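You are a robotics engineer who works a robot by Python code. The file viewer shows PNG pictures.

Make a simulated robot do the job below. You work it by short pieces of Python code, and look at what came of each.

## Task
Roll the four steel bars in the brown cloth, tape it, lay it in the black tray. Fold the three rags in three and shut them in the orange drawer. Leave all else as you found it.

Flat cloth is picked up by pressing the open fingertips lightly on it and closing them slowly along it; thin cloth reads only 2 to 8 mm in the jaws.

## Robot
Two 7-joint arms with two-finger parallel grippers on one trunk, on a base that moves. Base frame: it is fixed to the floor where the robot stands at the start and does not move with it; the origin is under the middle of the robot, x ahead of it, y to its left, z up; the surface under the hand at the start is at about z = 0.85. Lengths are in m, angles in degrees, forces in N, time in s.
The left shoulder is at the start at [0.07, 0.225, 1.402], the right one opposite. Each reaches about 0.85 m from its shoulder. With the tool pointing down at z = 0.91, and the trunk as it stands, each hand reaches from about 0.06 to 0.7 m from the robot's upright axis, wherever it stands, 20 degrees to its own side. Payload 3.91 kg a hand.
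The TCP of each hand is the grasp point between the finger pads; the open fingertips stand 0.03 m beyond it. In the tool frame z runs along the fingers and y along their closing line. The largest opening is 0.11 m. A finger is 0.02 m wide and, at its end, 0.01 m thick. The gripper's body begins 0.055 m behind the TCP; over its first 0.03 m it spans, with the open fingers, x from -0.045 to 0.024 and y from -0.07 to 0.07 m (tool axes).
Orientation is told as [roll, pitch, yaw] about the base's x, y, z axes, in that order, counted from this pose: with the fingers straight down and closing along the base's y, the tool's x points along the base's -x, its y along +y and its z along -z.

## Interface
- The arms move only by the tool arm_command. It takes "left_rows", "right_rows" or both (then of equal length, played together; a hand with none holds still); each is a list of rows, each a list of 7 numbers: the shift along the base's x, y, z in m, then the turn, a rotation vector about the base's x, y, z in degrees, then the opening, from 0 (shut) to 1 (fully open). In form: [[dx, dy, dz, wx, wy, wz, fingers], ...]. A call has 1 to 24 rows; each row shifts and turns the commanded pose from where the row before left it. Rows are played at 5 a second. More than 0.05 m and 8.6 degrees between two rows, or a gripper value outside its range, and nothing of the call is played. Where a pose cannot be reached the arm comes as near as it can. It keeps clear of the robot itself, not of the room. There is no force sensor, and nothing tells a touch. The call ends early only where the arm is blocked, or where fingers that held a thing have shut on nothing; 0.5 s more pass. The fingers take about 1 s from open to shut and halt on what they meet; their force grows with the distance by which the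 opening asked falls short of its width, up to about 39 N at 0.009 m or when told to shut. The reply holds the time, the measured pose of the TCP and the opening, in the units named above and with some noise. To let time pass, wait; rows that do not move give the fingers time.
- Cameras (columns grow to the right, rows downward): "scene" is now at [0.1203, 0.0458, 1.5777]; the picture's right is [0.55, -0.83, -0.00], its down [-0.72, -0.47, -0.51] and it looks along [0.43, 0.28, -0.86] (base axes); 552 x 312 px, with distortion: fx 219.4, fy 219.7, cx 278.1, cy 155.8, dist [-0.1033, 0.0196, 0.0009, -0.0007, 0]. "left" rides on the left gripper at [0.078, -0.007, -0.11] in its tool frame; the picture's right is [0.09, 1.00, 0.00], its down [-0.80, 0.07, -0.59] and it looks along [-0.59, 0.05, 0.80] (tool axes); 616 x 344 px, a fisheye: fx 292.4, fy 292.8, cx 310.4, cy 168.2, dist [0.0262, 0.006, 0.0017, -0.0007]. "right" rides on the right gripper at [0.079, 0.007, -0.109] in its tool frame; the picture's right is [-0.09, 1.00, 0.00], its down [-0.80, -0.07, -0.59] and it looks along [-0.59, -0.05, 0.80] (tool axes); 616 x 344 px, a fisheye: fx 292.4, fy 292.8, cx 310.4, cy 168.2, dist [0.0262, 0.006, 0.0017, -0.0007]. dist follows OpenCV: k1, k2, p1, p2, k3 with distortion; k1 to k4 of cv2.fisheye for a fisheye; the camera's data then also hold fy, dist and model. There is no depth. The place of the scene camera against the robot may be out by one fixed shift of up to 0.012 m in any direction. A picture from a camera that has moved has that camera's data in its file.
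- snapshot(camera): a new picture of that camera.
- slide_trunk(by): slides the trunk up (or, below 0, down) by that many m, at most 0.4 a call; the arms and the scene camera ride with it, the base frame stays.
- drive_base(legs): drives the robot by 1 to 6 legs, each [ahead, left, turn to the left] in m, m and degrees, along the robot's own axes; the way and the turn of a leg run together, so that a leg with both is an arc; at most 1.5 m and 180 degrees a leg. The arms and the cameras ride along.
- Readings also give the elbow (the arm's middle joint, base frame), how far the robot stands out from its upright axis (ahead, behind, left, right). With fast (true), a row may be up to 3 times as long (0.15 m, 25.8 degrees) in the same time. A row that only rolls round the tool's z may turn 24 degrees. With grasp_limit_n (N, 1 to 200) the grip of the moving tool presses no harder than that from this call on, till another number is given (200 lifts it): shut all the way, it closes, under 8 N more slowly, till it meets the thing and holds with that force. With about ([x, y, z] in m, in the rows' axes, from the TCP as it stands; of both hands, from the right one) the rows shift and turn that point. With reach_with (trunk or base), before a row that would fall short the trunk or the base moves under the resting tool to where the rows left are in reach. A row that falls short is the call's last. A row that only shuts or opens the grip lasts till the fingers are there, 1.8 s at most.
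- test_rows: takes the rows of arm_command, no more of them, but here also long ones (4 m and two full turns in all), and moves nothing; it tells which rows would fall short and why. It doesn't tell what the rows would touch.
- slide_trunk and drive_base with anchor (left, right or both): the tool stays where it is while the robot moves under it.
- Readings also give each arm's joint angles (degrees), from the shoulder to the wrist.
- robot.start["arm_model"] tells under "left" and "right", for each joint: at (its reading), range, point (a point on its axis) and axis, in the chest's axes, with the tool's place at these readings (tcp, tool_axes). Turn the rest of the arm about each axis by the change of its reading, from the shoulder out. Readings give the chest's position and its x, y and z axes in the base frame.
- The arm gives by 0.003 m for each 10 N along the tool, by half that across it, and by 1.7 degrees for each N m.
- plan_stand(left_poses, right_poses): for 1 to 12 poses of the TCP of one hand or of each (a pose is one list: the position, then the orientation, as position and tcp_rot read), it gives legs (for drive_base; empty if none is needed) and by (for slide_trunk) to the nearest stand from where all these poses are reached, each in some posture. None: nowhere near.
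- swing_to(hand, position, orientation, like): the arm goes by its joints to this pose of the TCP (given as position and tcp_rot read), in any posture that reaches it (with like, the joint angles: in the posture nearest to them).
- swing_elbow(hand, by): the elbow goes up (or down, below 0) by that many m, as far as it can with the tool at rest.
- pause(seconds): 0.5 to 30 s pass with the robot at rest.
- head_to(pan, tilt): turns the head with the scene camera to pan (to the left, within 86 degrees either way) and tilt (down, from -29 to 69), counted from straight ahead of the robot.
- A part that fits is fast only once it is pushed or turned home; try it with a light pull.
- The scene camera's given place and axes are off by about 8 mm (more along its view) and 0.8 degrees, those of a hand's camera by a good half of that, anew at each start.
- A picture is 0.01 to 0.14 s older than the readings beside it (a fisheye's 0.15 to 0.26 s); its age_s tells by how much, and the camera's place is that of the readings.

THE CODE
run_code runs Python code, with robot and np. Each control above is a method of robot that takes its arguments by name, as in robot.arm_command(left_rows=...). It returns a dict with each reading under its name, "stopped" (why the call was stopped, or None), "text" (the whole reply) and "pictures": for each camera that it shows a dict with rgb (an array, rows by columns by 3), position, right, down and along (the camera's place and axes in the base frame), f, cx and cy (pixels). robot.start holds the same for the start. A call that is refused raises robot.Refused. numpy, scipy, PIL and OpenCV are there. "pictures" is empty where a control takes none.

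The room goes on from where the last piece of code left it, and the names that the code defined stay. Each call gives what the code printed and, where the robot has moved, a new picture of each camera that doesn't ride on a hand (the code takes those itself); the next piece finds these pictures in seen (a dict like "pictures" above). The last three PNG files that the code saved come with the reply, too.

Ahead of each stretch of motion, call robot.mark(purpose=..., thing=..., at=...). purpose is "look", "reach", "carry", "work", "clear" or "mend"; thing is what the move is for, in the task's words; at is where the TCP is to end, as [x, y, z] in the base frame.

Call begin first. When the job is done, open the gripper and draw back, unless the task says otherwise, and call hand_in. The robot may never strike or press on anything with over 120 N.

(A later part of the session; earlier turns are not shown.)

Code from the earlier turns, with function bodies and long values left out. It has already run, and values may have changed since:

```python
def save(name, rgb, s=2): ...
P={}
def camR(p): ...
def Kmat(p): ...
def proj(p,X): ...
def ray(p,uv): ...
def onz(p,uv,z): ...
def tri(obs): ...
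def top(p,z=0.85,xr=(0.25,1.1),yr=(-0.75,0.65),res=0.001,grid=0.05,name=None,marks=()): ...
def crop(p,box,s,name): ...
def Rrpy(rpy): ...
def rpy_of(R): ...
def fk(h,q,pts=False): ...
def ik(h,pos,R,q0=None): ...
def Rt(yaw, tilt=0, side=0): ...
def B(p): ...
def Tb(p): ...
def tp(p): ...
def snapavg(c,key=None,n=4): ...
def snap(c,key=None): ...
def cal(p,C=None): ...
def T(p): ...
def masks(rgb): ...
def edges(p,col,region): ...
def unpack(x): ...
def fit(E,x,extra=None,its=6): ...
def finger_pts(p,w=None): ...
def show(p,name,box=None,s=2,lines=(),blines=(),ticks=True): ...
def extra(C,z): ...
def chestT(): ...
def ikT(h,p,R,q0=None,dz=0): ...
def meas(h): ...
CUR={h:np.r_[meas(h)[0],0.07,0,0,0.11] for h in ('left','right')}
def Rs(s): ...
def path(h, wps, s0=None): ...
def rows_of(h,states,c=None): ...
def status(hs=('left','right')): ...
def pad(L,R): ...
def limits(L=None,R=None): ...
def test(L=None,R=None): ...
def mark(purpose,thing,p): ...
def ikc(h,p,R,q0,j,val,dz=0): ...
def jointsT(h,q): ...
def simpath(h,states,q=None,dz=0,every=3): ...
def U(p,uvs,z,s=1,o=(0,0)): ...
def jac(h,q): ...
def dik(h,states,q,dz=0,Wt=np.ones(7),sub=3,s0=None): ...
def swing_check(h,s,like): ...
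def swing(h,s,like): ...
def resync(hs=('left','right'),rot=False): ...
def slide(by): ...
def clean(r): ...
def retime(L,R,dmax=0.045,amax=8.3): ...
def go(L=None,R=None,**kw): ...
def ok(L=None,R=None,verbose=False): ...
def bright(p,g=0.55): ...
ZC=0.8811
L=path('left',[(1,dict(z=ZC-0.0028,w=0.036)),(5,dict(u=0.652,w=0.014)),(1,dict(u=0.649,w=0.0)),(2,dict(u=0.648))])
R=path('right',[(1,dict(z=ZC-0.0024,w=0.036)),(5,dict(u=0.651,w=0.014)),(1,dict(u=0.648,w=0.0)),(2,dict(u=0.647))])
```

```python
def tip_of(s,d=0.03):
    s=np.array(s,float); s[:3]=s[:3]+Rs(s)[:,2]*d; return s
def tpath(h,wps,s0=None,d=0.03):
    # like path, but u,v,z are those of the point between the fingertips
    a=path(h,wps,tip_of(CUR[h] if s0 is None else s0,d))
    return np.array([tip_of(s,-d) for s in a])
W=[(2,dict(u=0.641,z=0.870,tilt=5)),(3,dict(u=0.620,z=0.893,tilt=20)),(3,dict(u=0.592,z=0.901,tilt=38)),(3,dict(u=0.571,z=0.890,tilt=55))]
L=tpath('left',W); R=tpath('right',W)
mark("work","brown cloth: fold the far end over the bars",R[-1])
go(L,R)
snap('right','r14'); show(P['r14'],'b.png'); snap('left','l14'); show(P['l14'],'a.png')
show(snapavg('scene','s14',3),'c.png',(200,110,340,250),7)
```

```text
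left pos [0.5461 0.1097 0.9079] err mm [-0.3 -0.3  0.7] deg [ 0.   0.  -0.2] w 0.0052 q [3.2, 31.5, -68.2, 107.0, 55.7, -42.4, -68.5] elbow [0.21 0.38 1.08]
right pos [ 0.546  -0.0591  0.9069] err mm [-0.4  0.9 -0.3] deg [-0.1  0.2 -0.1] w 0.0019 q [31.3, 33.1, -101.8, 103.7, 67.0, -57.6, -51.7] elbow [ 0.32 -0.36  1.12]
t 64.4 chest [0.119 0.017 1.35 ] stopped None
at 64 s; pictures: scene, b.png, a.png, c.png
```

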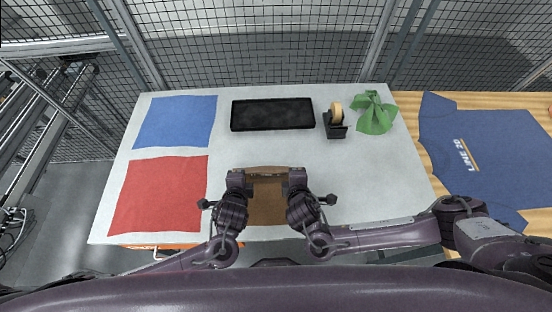

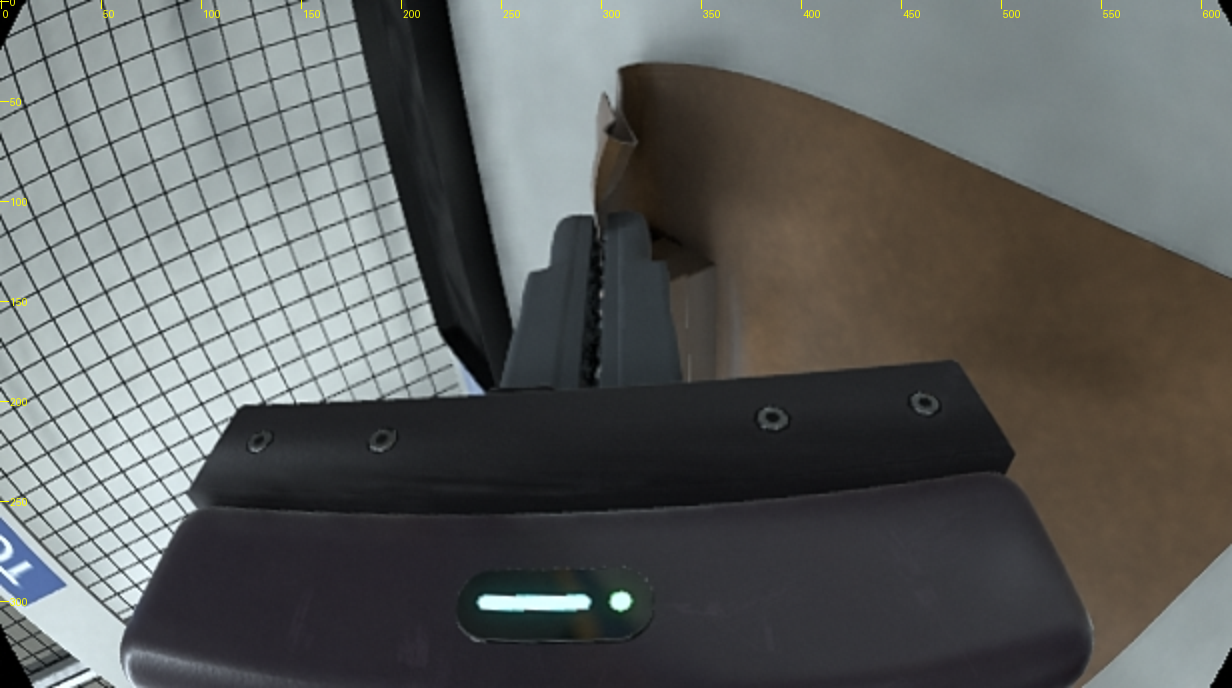

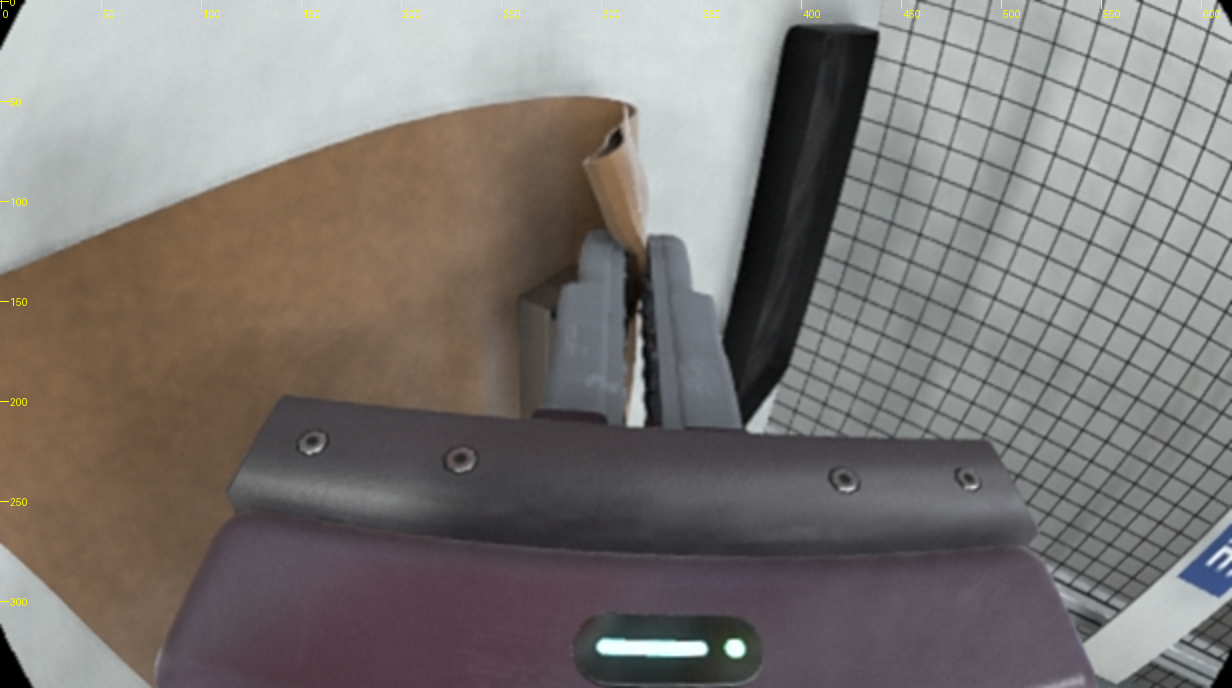

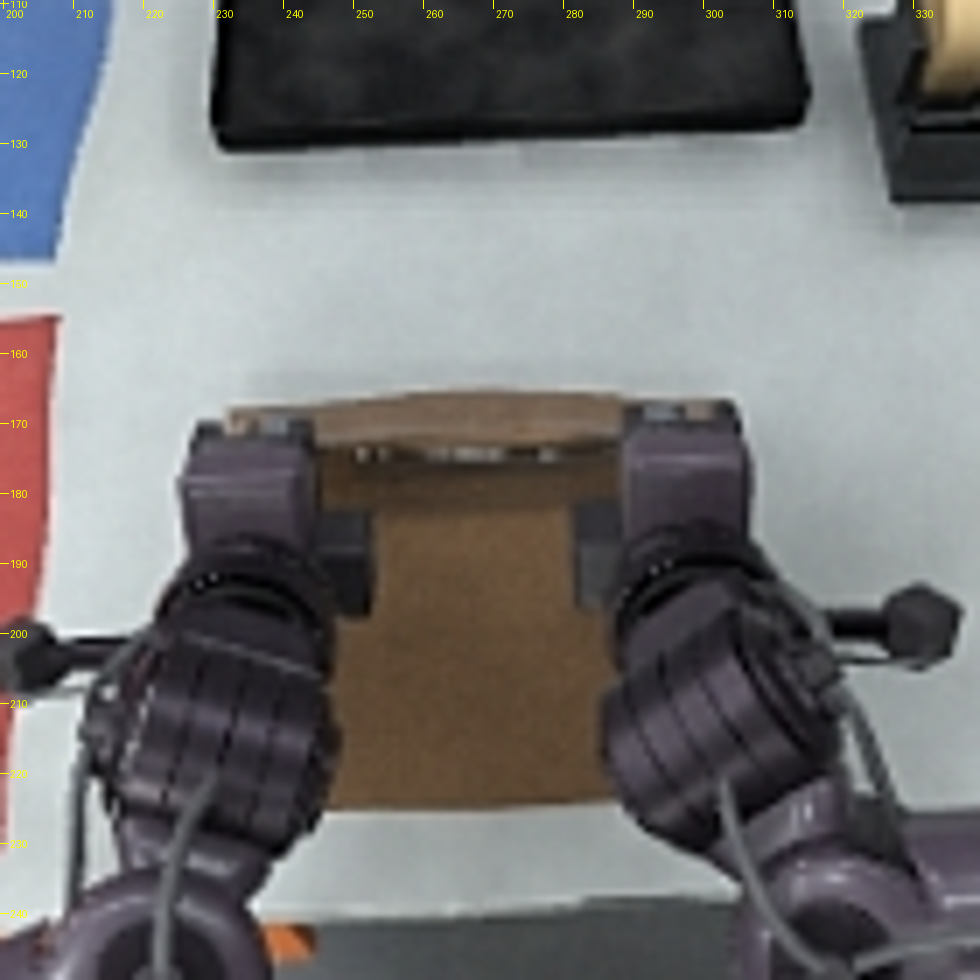

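```python
def boxl(u0,u1,v0,v1,z0,z1):
    return [[(u0,v0,z0),(u1,v0,z0),(u1,v0,z1),(u0,v0,z1),(u0,v0,z0)],[(u0,v1,z0),(u1,v1,z0),(u1,v1,z1),(u0,v1,z1),(u0,v1,z0)],[(u0,v0,z0),(u0,v1,z0)],[(u0,v0,z1),(u0,v1,z1)],[(u1,v0,z1),(u1,v1,z1)]]
SB=boxl(0.566,0.594,-0.038,0.087,0.849,0.877)
show(bright(P['r14'],0.7),'b.png',(260,10,420,210),6,lines=SB); show(bright(P['l14'],0.7),'a.png',(210,30,370,230),6,lines=SB)
top(T(P['s14']),z=0.848,name='top1.png',xr=(0.36,0.72),yr=(-0.14,0.2),res=0.0004,grid=0.02)
```

```text
at 64 s; pictures: b.png, a.png, top1.png
```

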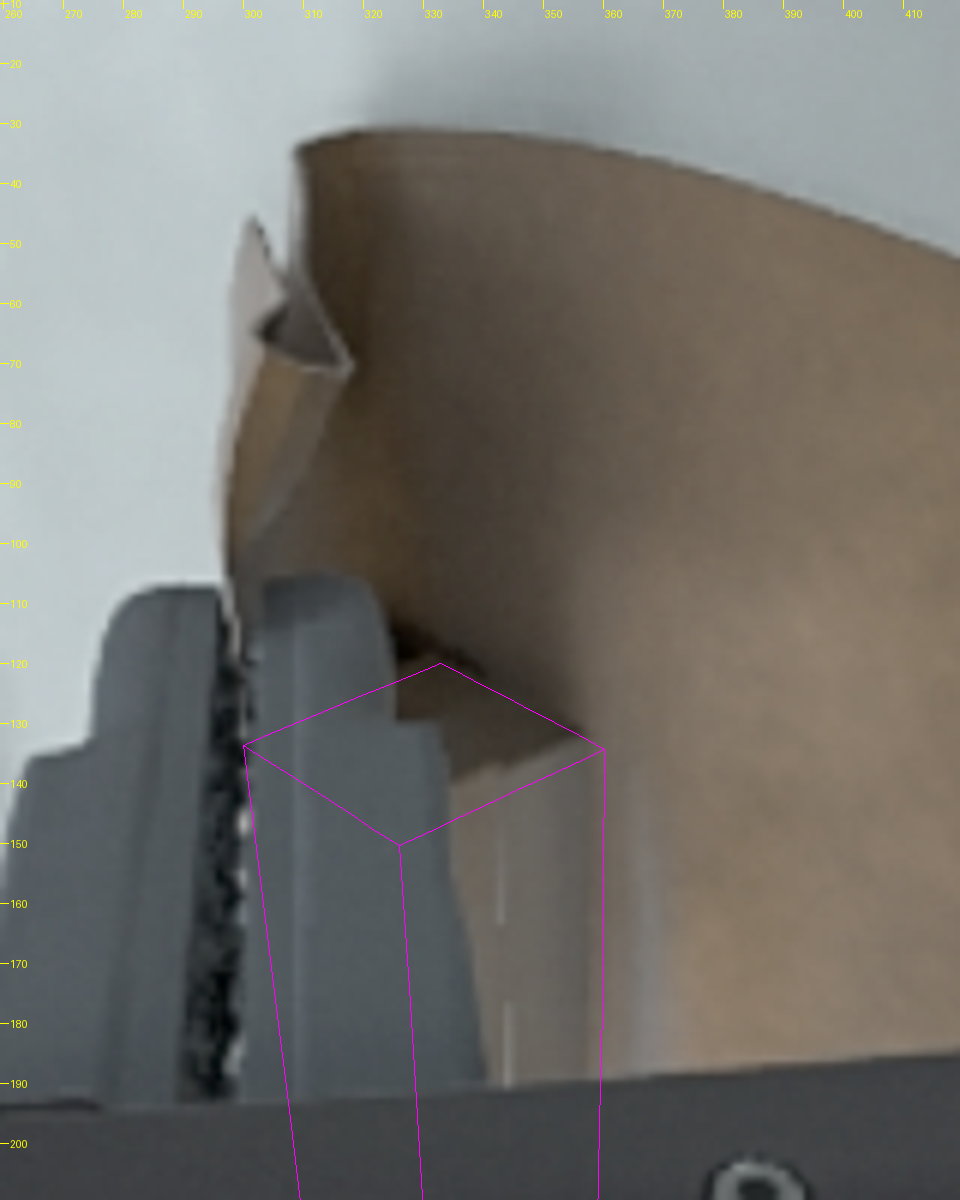

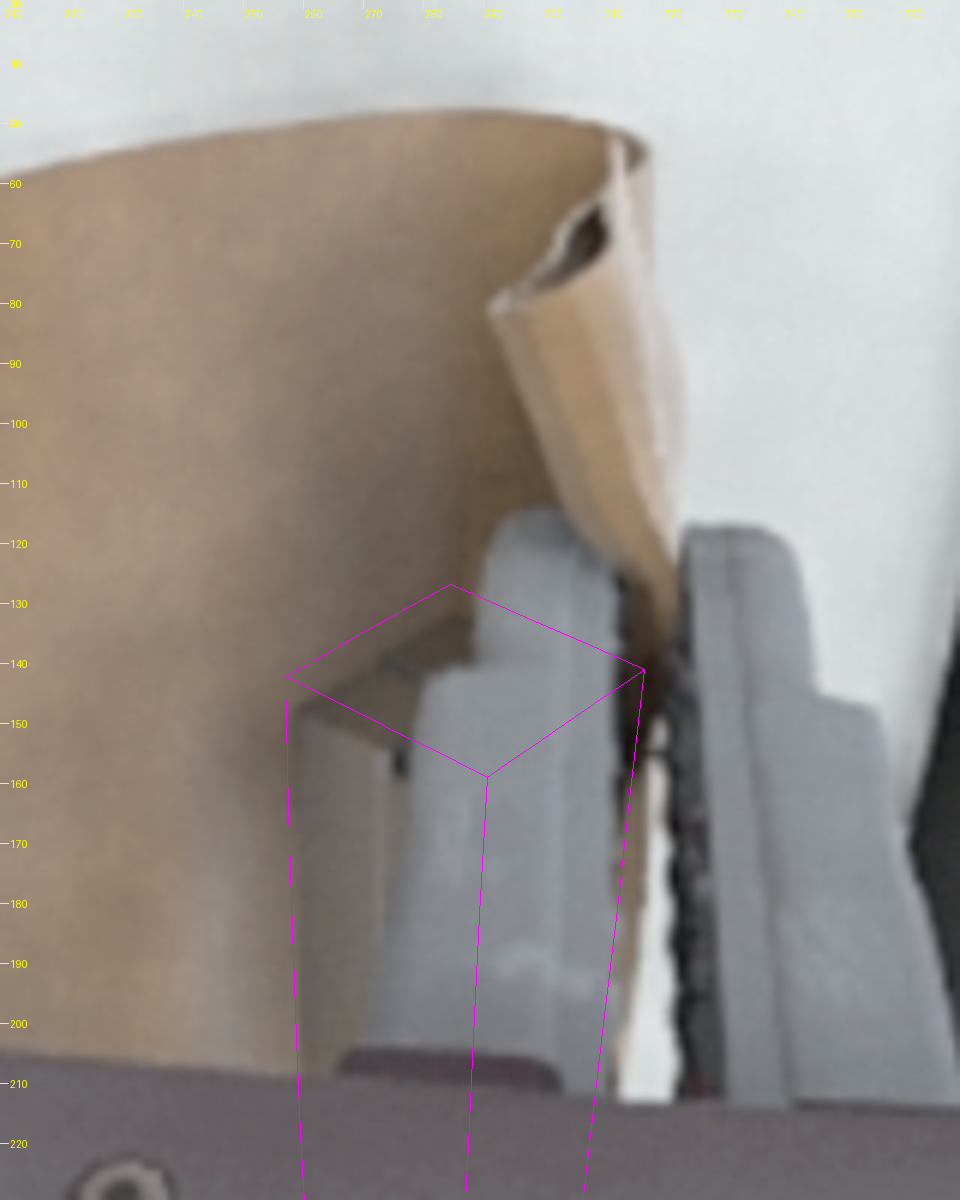

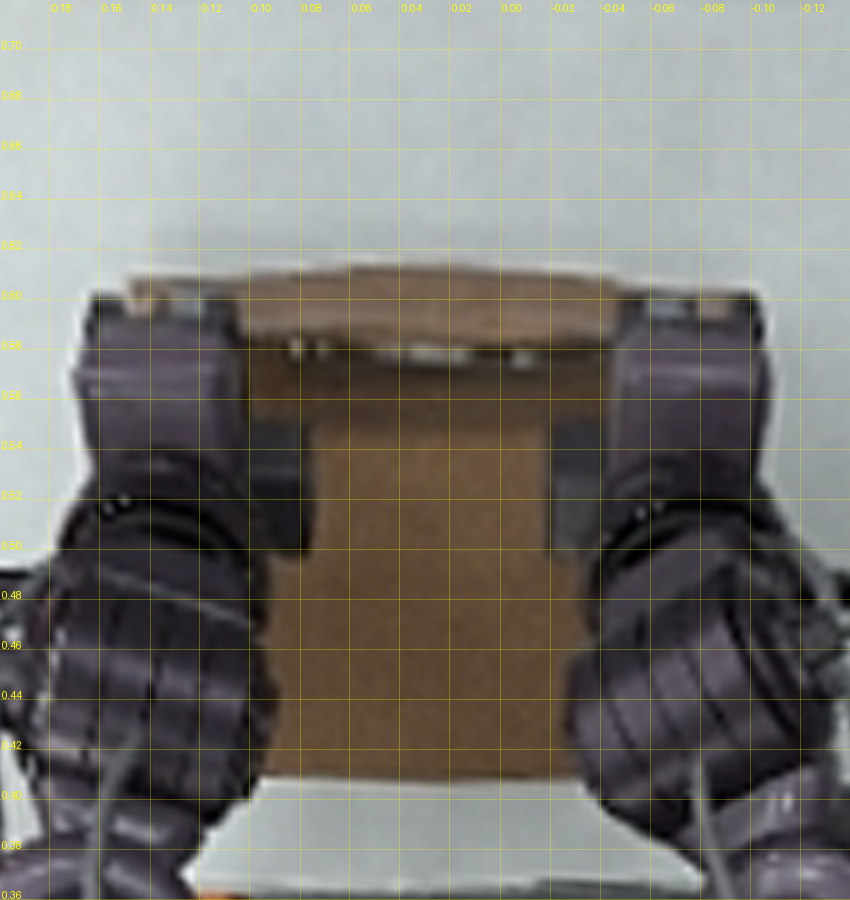

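```python
go(path('left',[(1,dict(w=0.008))]),path('right',[(1,dict(w=0.007))]))
W=[(4,dict(u=0.548,z=0.882)),(3,dict(u=0.528,z=0.877))]
L=tpath('left',W); R=tpath('right',W)
mark("work","brown cloth: lay the far end down",R[-1])
go(L,R)
snap('right','r15'); show(bright(P['r15'],0.7),'b.png',(200,0,420,210),5,lines=SB); snap('left','l15'); show(bright(P['l15'],0.7),'a.png',(200,20,420,230),5,lines=SB)
show(snapavg('scene','s15',3),'c.png',(200,110,340,250),7)
```

```text
left pos [0.5462 0.1099 0.9076] err mm [-0.3 -0.1  0.4] deg [ 0.   0.1 -0.2] w 0.01 q [3.3, 31.6, -68.2, 107.0, 55.6, -42.6, -68.5] elbow [0.21 0.38 1.08]
right pos [ 0.546  -0.0593  0.9071] err mm [-0.4  0.7 -0.1] deg [-0.1  0.3 -0.1] w 0.0081 q [31.3, 33.1, -101.8, 103.8, 66.9, -57.6, -51.6] elbow [ 0.32 -0.36  1.12]
t 65.6 chest [0.119 0.017 1.35 ] stopped None
left pos [0.5035 0.11   0.8948] err mm [0.1 0.  0.6] deg [-0.1  0.3 -0.3] w 0.0085 q [-1.0, 32.2, -71.6, 108.2, 61.5, -38.3, -70.8] elbow [0.19 0.39 1.09]
right pos [ 0.5031 -0.06    0.8937] err mm [-0.3 -0.  -0.5] deg [ 0.   0.3 -0.1] w 0.0081 q [24.8, 31.8, -102.9, 104.1, 76.5, -52.8, -59.5] elbow [ 0.29 -0.35  1.11]
t 67.9 chest [0.119 0.017 1.35 ] stopped None
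at 68 s; pictures: scene, b.png, a.png, c.png
```

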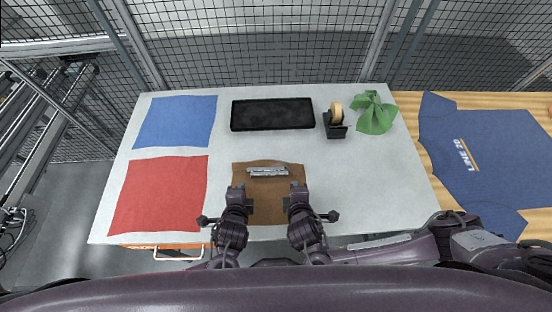

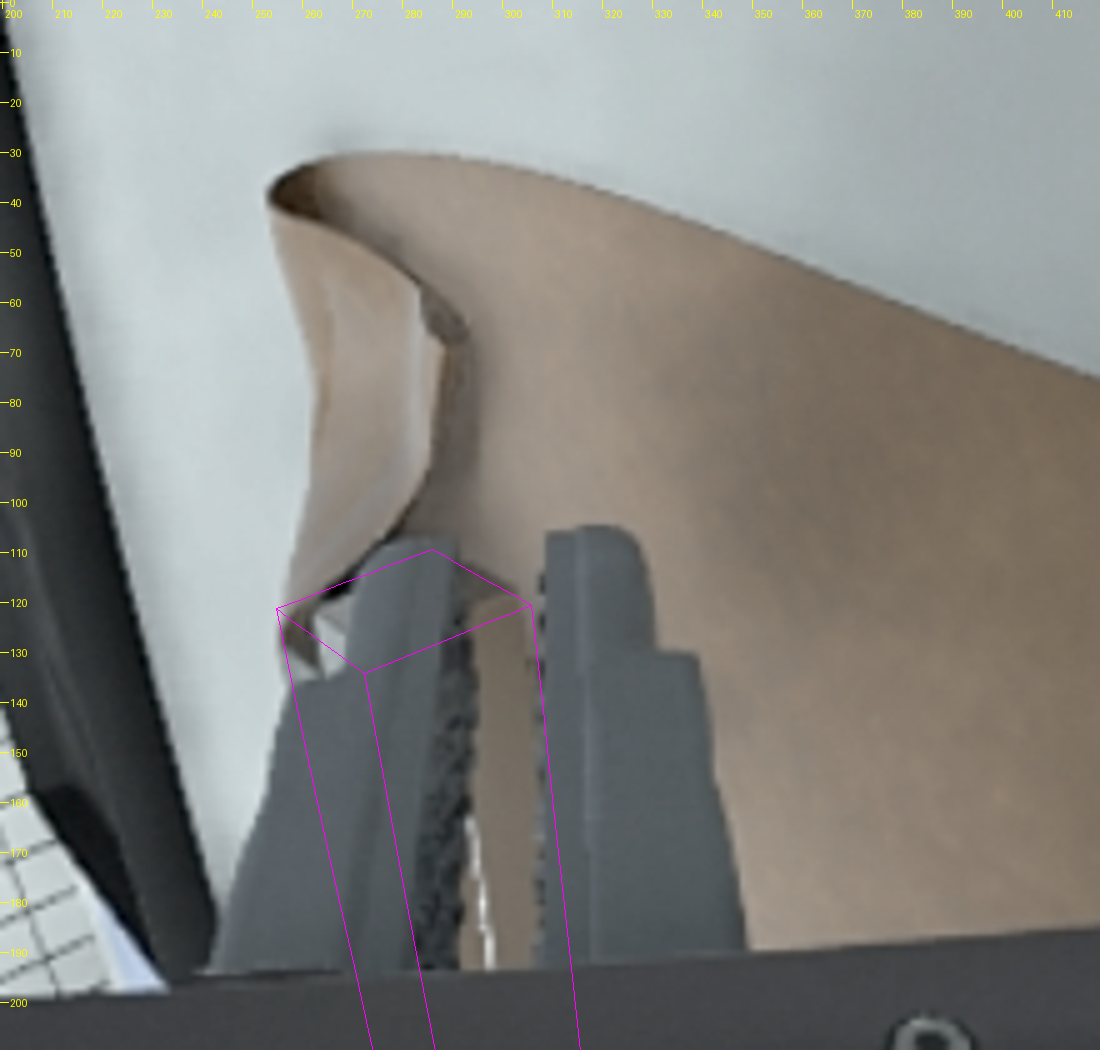

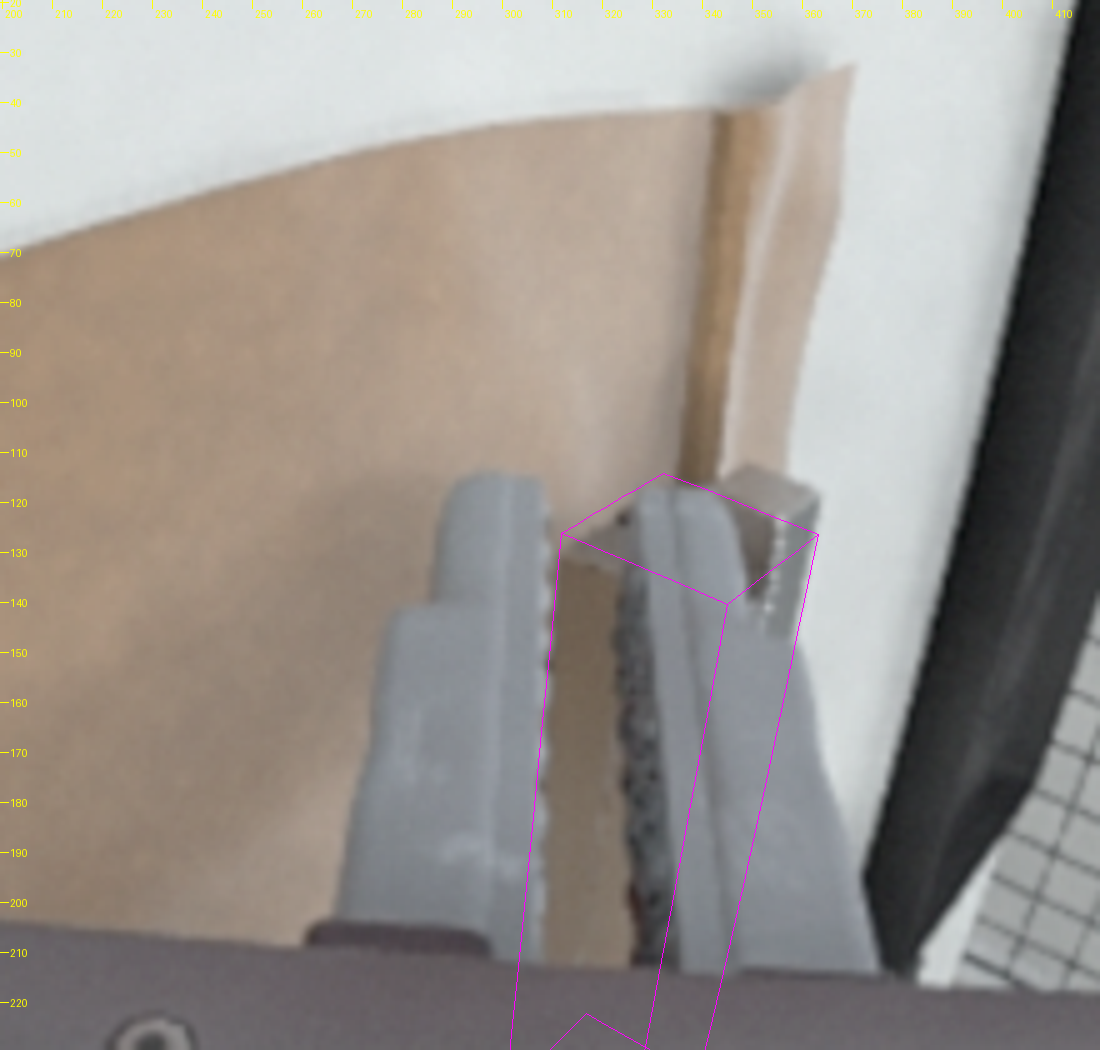

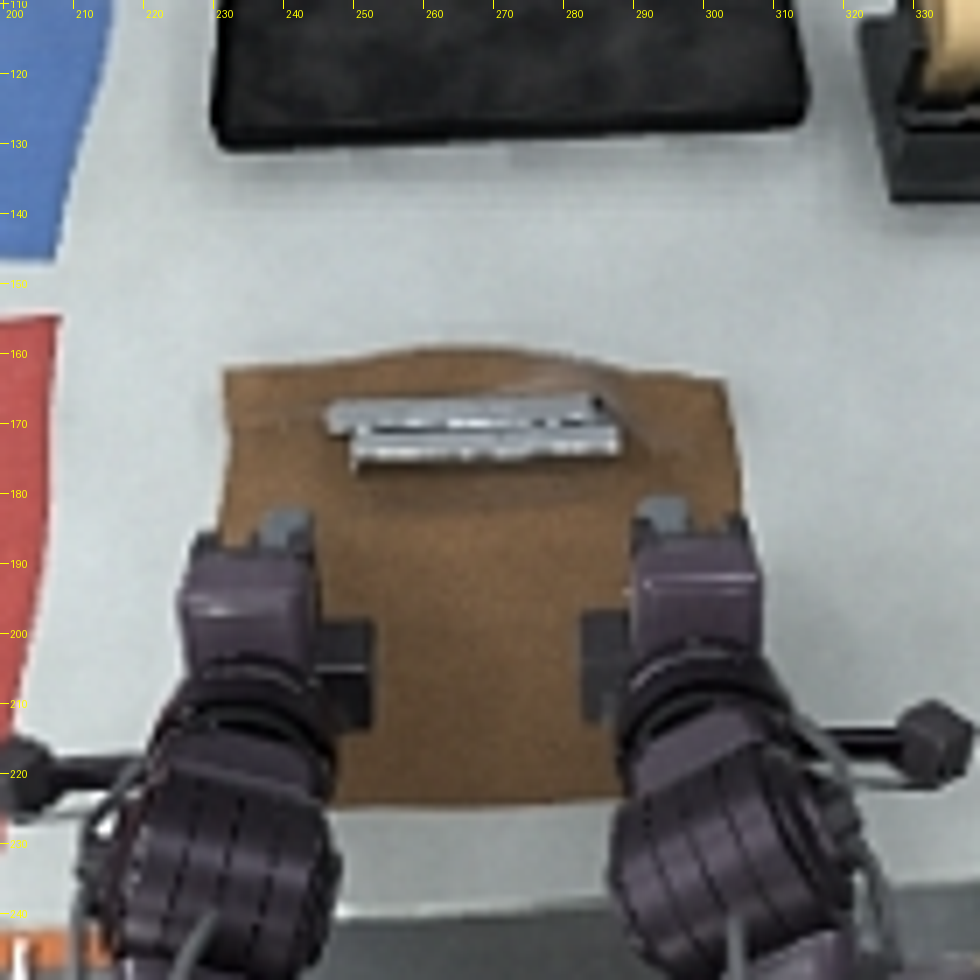

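```python
mark("mend","far hem of the brown cloth",[0.62,-0.07,0.925])
L=tpath('left',[(3,dict(u=0.55,z=0.90,tilt=40,v=0.113,w=0.015)),(6,dict(u=0.62,z=0.895,tilt=0,v=0.12,w=0.035))])
R=tpath('right',[(3,dict(u=0.55,z=0.90,tilt=40,v=-0.063,w=0.015)),(6,dict(u=0.62,z=0.895,tilt=0,v=-0.07,w=0.035))])
go(L,R)
snapavg('right','r16',2); show(bright(P['r16'],0.7),'b.png',(180,20,440,220),5); snapavg('left','l16',2); show(bright(P['l16'],0.7),'a.png',(180,20,440,220),5)
show(bright(snapavg('scene','s16',3),0.7),'c.png',(200,110,340,250),7)
```

```text
left pos [0.6196 0.1199 0.9255] err mm [-0.4 -0.1  0.5] deg [ 0.  -0.   0.1] w 0.0355 q [13.9, -2.4, -18.8, 87.8, 10.3, -101.7, -81.3] elbow [0.28 0.22 1.06]
right pos [ 0.6193 -0.0692  0.9245] err mm [-0.7  0.8 -0.5] deg [0.1 0.3 0.1] w 0.0352 q [13.8, -5.2, -15.4, 86.7, -5.6, -101.5, -68.3] elbow [ 0.28 -0.18  1.06]
t 70.4 chest [0.12  0.017 1.35 ] stopped None
at 70 s; pictures: scene, b.png, a.png, c.png
```

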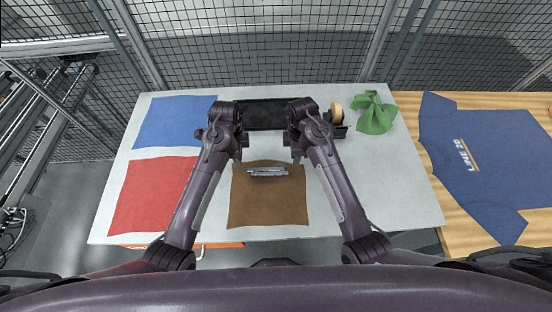

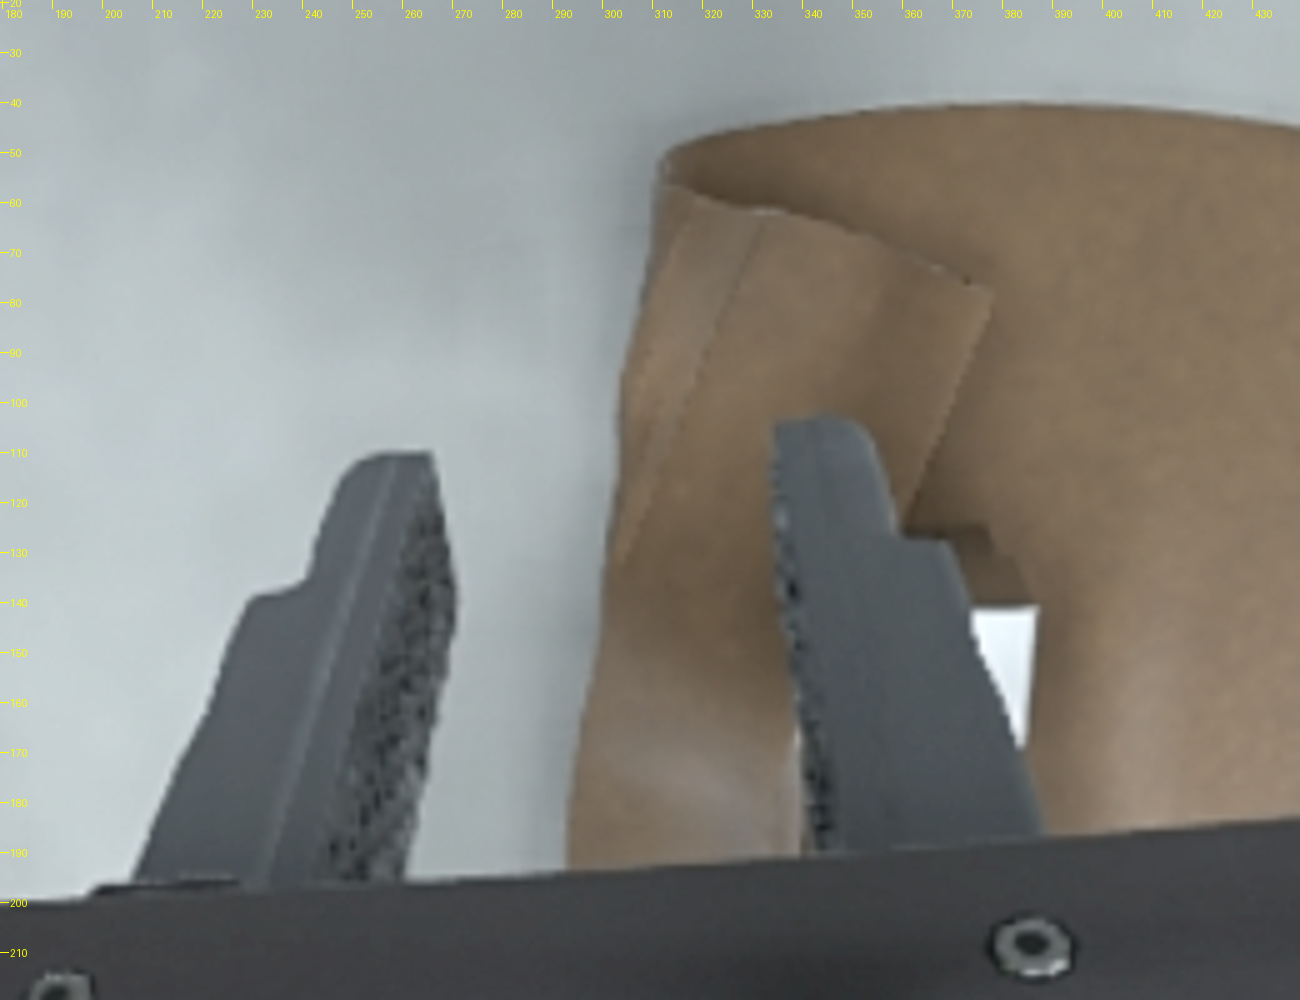

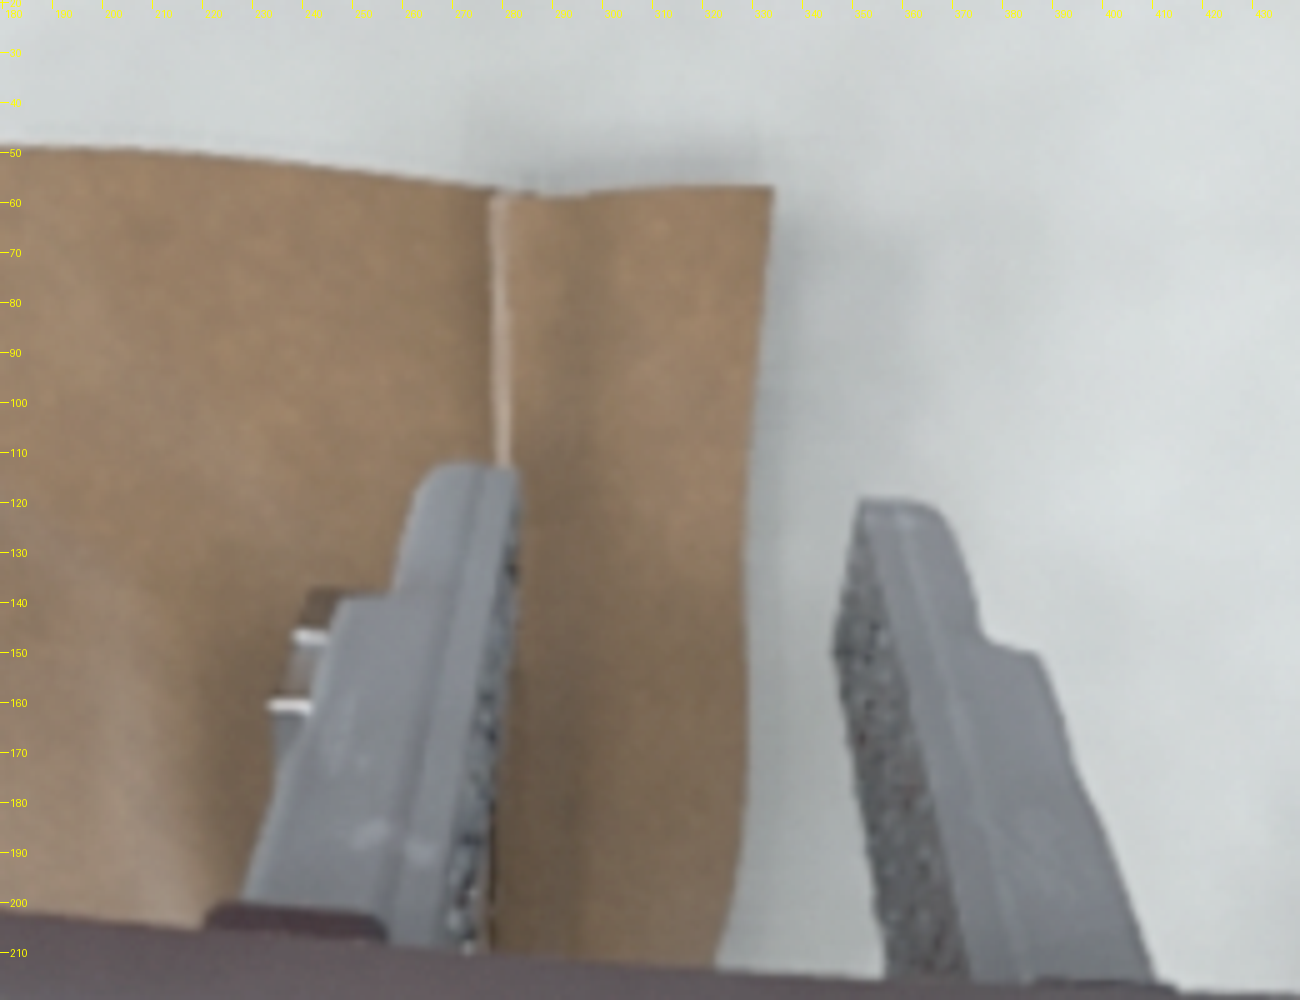

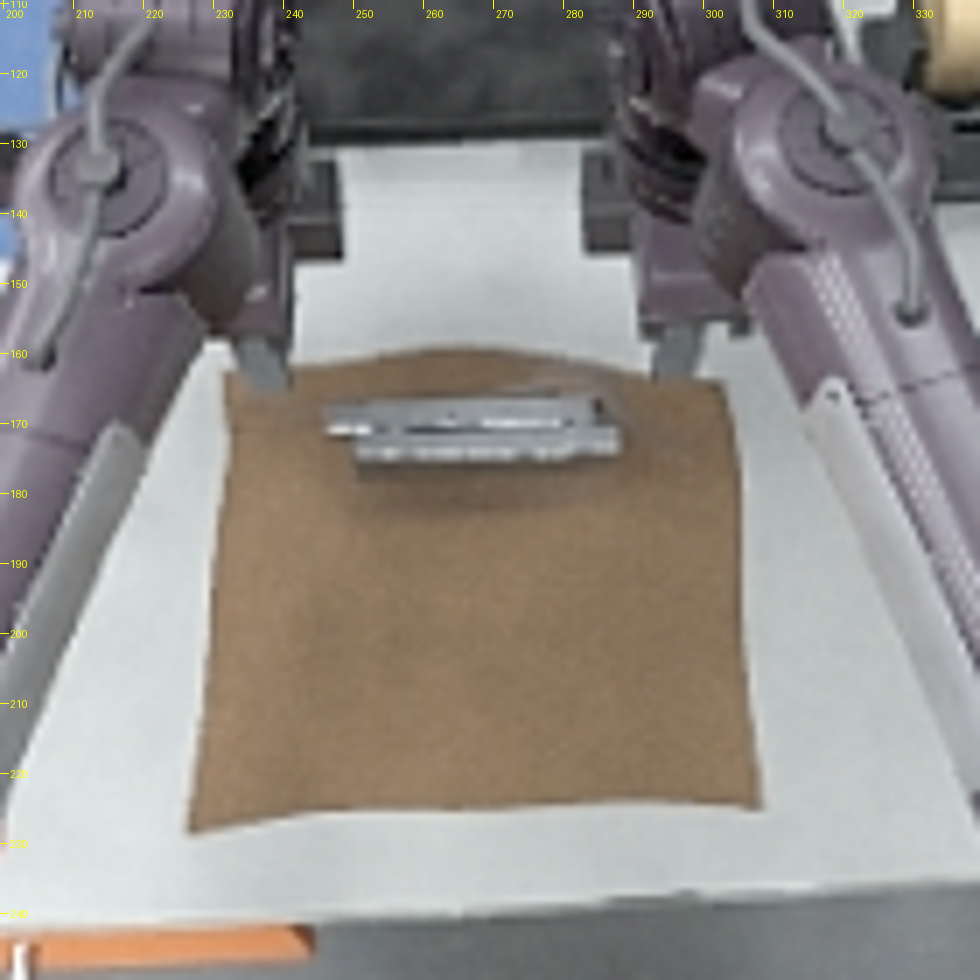

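```python
print('R hem',U(P['r16'],[(333,62),(320,90),(304,132)],0.856).round(4))
print('R near fold',U(P['r16'],[(377,77),(360,122)],0.855).round(4))
print('R far fold',U(P['r16'],[(311,52),(303,100),(293,190)],0.853).round(4))
print('L hem',U(P['l16'],[(334,57),(329,120),(328,190)],0.857).round(4))
print('L near fold',U(P['l16'],[(278,58),(279,112)],0.857).round(4))
print(tri([(T(P['l16']),(334,57)),(T(P['l15']),(370.5,32))]))
top(T(bright(P['s16'],0.7)),z=0.85,name='top1.png',xr=(0.36,0.72),yr=(-0.14,0.2),res=0.0004,grid=0.02)
```

```text
R hem [[ 0.5968 -0.0911  0.856 ]
 [ 0.6063 -0.0727  0.856 ]
 [ 0.6199 -0.042   0.856 ]]
R near fold [[ 0.5683 -0.079   0.855 ]
 [ 0.5799 -0.0462  0.855 ]]
R far fold [[ 0.6101 -0.098   0.853 ]
 [ 0.6183 -0.0652  0.853 ]
 [ 0.6346  0.0132  0.853 ]]
L hem [[0.6271 0.1523 0.857 ]
 [0.6292 0.1084 0.857 ]
 [0.6362 0.0463 0.857 ]]
L near fold [[0.5929 0.1487 0.857 ]
 [0.5951 0.1114 0.857 ]]
(array([0.62730437, 0.15167122, 0.85513939]), [array([-0. ,  0.3]), array([-0. , -0.2])])
at 70 s; pictures: top1.png
```

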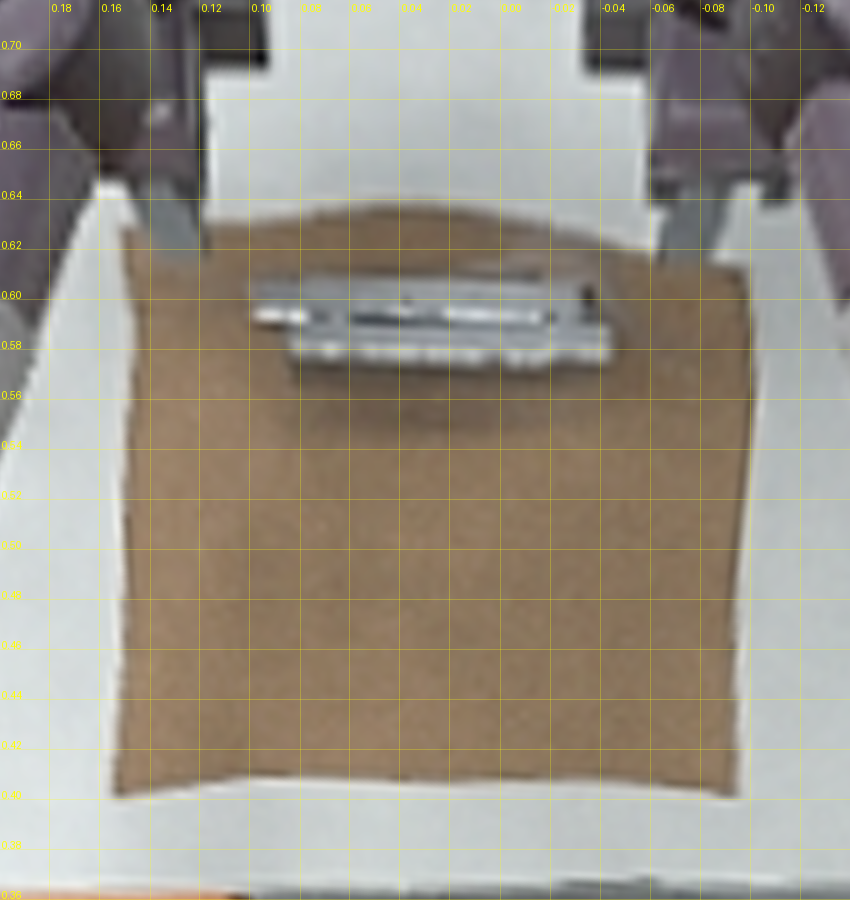

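```python
mark("mend","far hem of the brown cloth",[0.702,-0.07,0.88])
L=path('left',[(3,dict(u=0.640,v=0.12,z=0.895,w=0.028)),(2,dict(z=0.8850)),(1,{}),(2,dict(u=0.647,z=0.8815)),(2,dict(u=0.658,z=0.8795)),(5,dict(u=0.704))])
R=path('right',[(3,dict(u=0.617,v=-0.072,z=0.895,w=0.028)),(2,dict(z=0.8852)),(1,{}),(2,dict(u=0.632,z=0.8835)),(2,dict(u=0.648,z=0.8800)),(5,dict(u=0.702,v=-0.07))])
go(L,R)
snap('right','r17'); show(bright(P['r17'],0.7),'b.png',(180,20,480,220),4); snap('left','l17'); show(bright(P['l17'],0.7),'a.png',(140,20,440,220),4)
show(bright(snapavg('scene','s17',3),0.7),'c.png',(200,110,340,250),7)
```

```text
left pos [0.7044 0.1193 0.8811] err mm [ 0.4 -0.7  1.6] deg [-0.   0.2  0.1] w 0.0285 q [30.0, -7.4, -12.3, 57.8, 6.6, -88.6, -82.3] elbow [0.35 0.2  1.1 ]
right pos [ 0.7026 -0.0697  0.8812] err mm [0.6 0.3 1.2] deg [0.1 0.1 0.1] w 0.0281 q [30.3, -7.1, -12.3, 57.5, -6.6, -88.3, -69.3] elbow [ 0.35 -0.17  1.1 ]
t 73.9 chest [0.121 0.017 1.35 ] stopped None
at 74 s; pictures: scene, b.png, a.png, c.png
```

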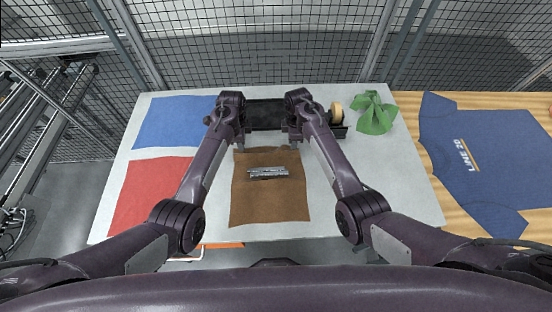

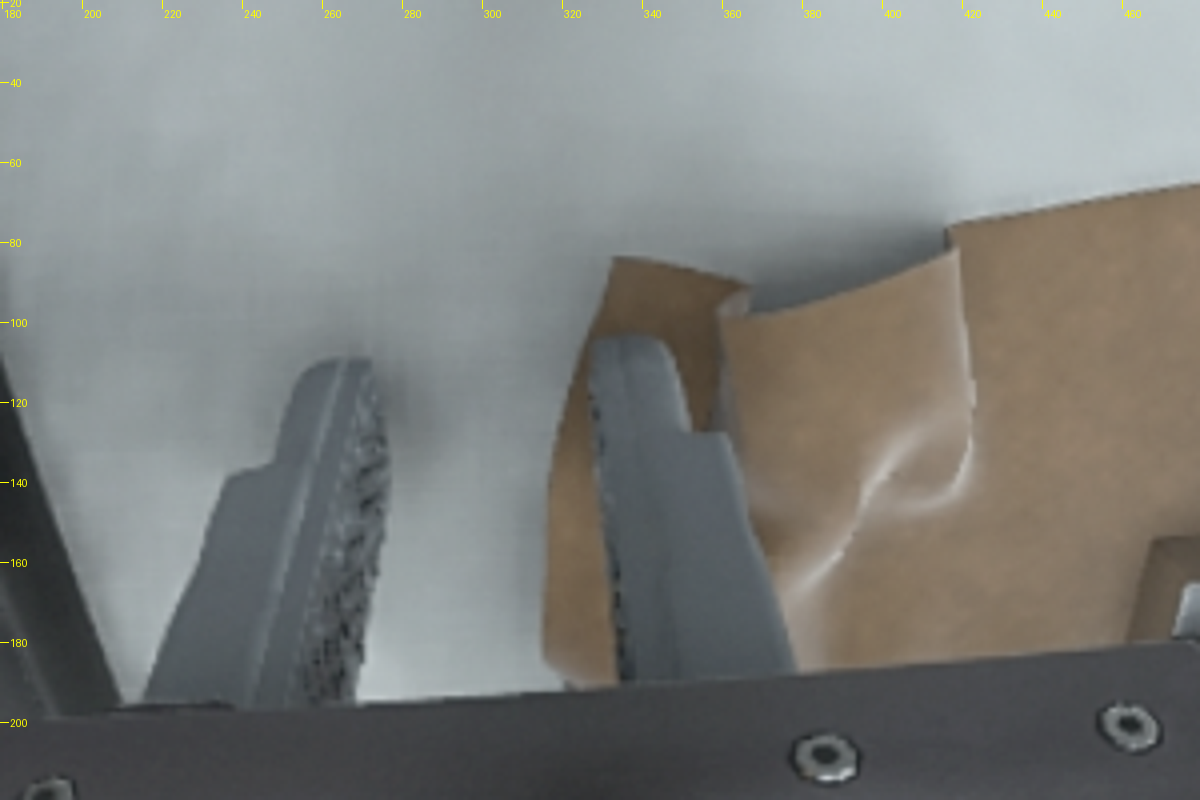

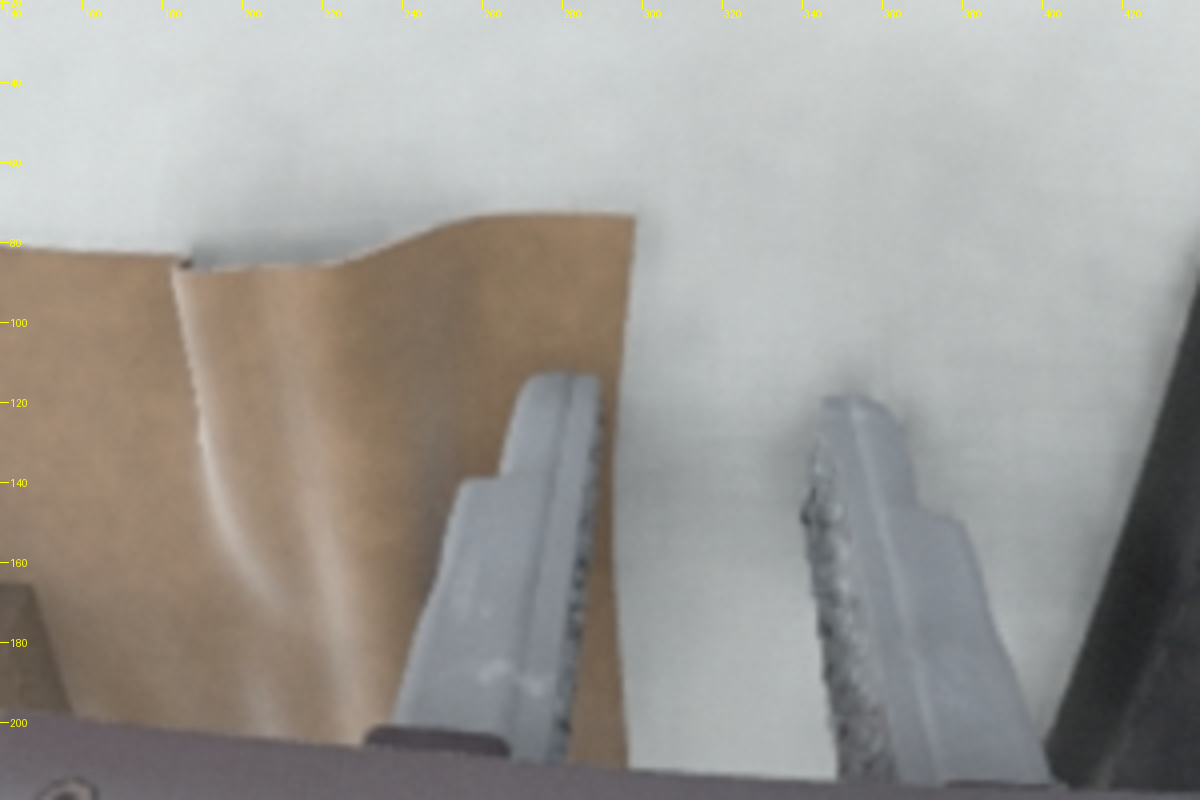

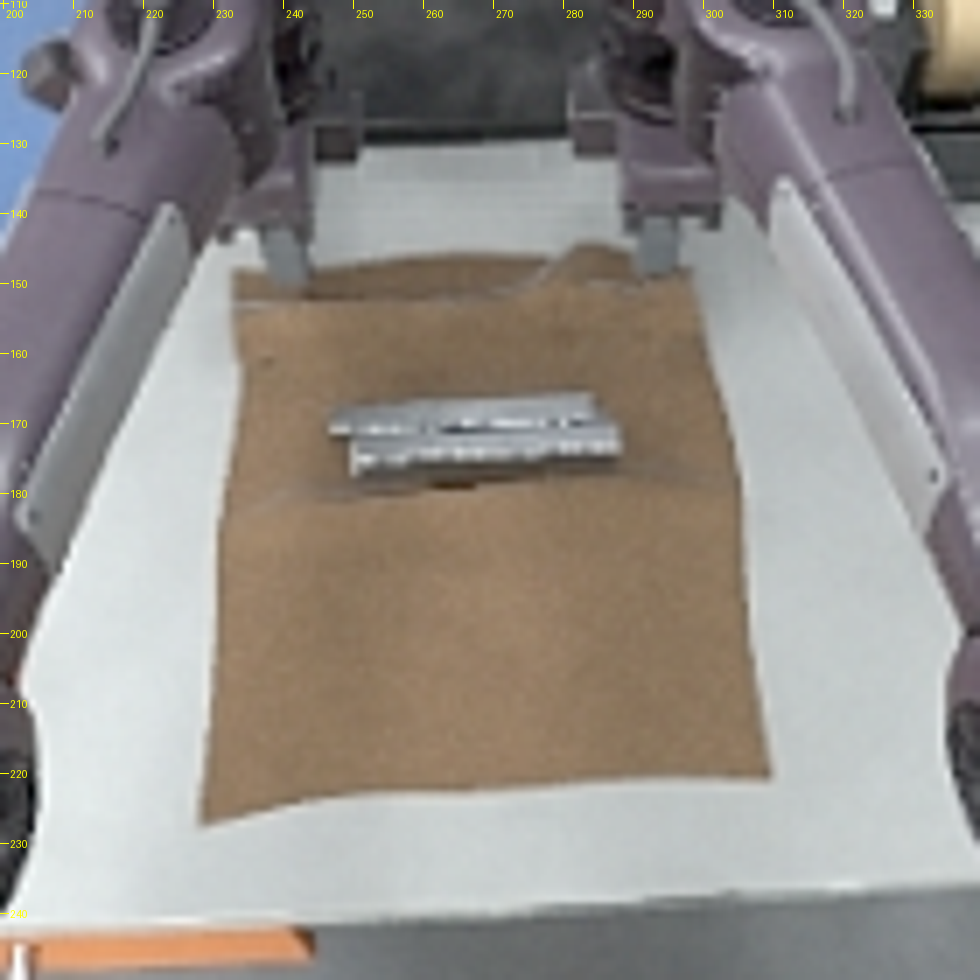

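```python
hr=U(P['r17'],[(327,103),(320,120),(316,140)],0.849); hl=U(P['l17'],[(295,110),(293,130),(293,150)],0.849); print(hr.round(4),hl.round(4))
uR=hr[1,0]-0.005-0.013; uL=hl[1,0]-0.005-0.013
mark("reach","far hem of the brown cloth",[uR,-0.066,ZC])
L=path('left',[(2,dict(z=0.894,du=-0.004)),(2,dict(u=uL,v=0.116,w=0.026)),(2,dict(z=ZC-0.0028))])
R=path('right',[(2,dict(z=0.894,du=-0.004)),(2,dict(u=uR,v=-0.064,w=0.026)),(2,dict(z=ZC-0.0026))])
go(L,R)
snap('right','r18'); show(bright(P['r18'],0.7),'b.png',(180,20,480,220),4); snap('left','l18'); show(bright(P['l18'],0.7),'a.png',(140,20,440,220),4)
```

```text
[[ 0.6868 -0.0795  0.849 ]
 [ 0.6912 -0.0696  0.849 ]
 [ 0.6944 -0.0569  0.849 ]] [[0.6913 0.1303 0.849 ]
 [0.6909 0.118  0.849 ]
 [0.6916 0.1048 0.849 ]]
left pos [0.6729 0.1151 0.8811] err mm [-0.  -0.9  2.8] deg [ 0.  -0.1  0.1] w 0.0255 q [23.2, -6.2, -14.7, 67.5, 6.8, -91.2, -80.9] elbow [0.32 0.2  1.08]
right pos [ 0.6733 -0.0632  0.8812] err mm [0.  0.8 2.7] deg [ 0.1 -0.2  0.1] w 0.0252 q [24.1, -6.5, -14.0, 66.2, -7.0, -90.7, -67.6] elbow [ 0.33 -0.17  1.09]
t 75.6 chest [0.12  0.017 1.35 ] stopped None
at 76 s; pictures: scene, b.png, a.png
```

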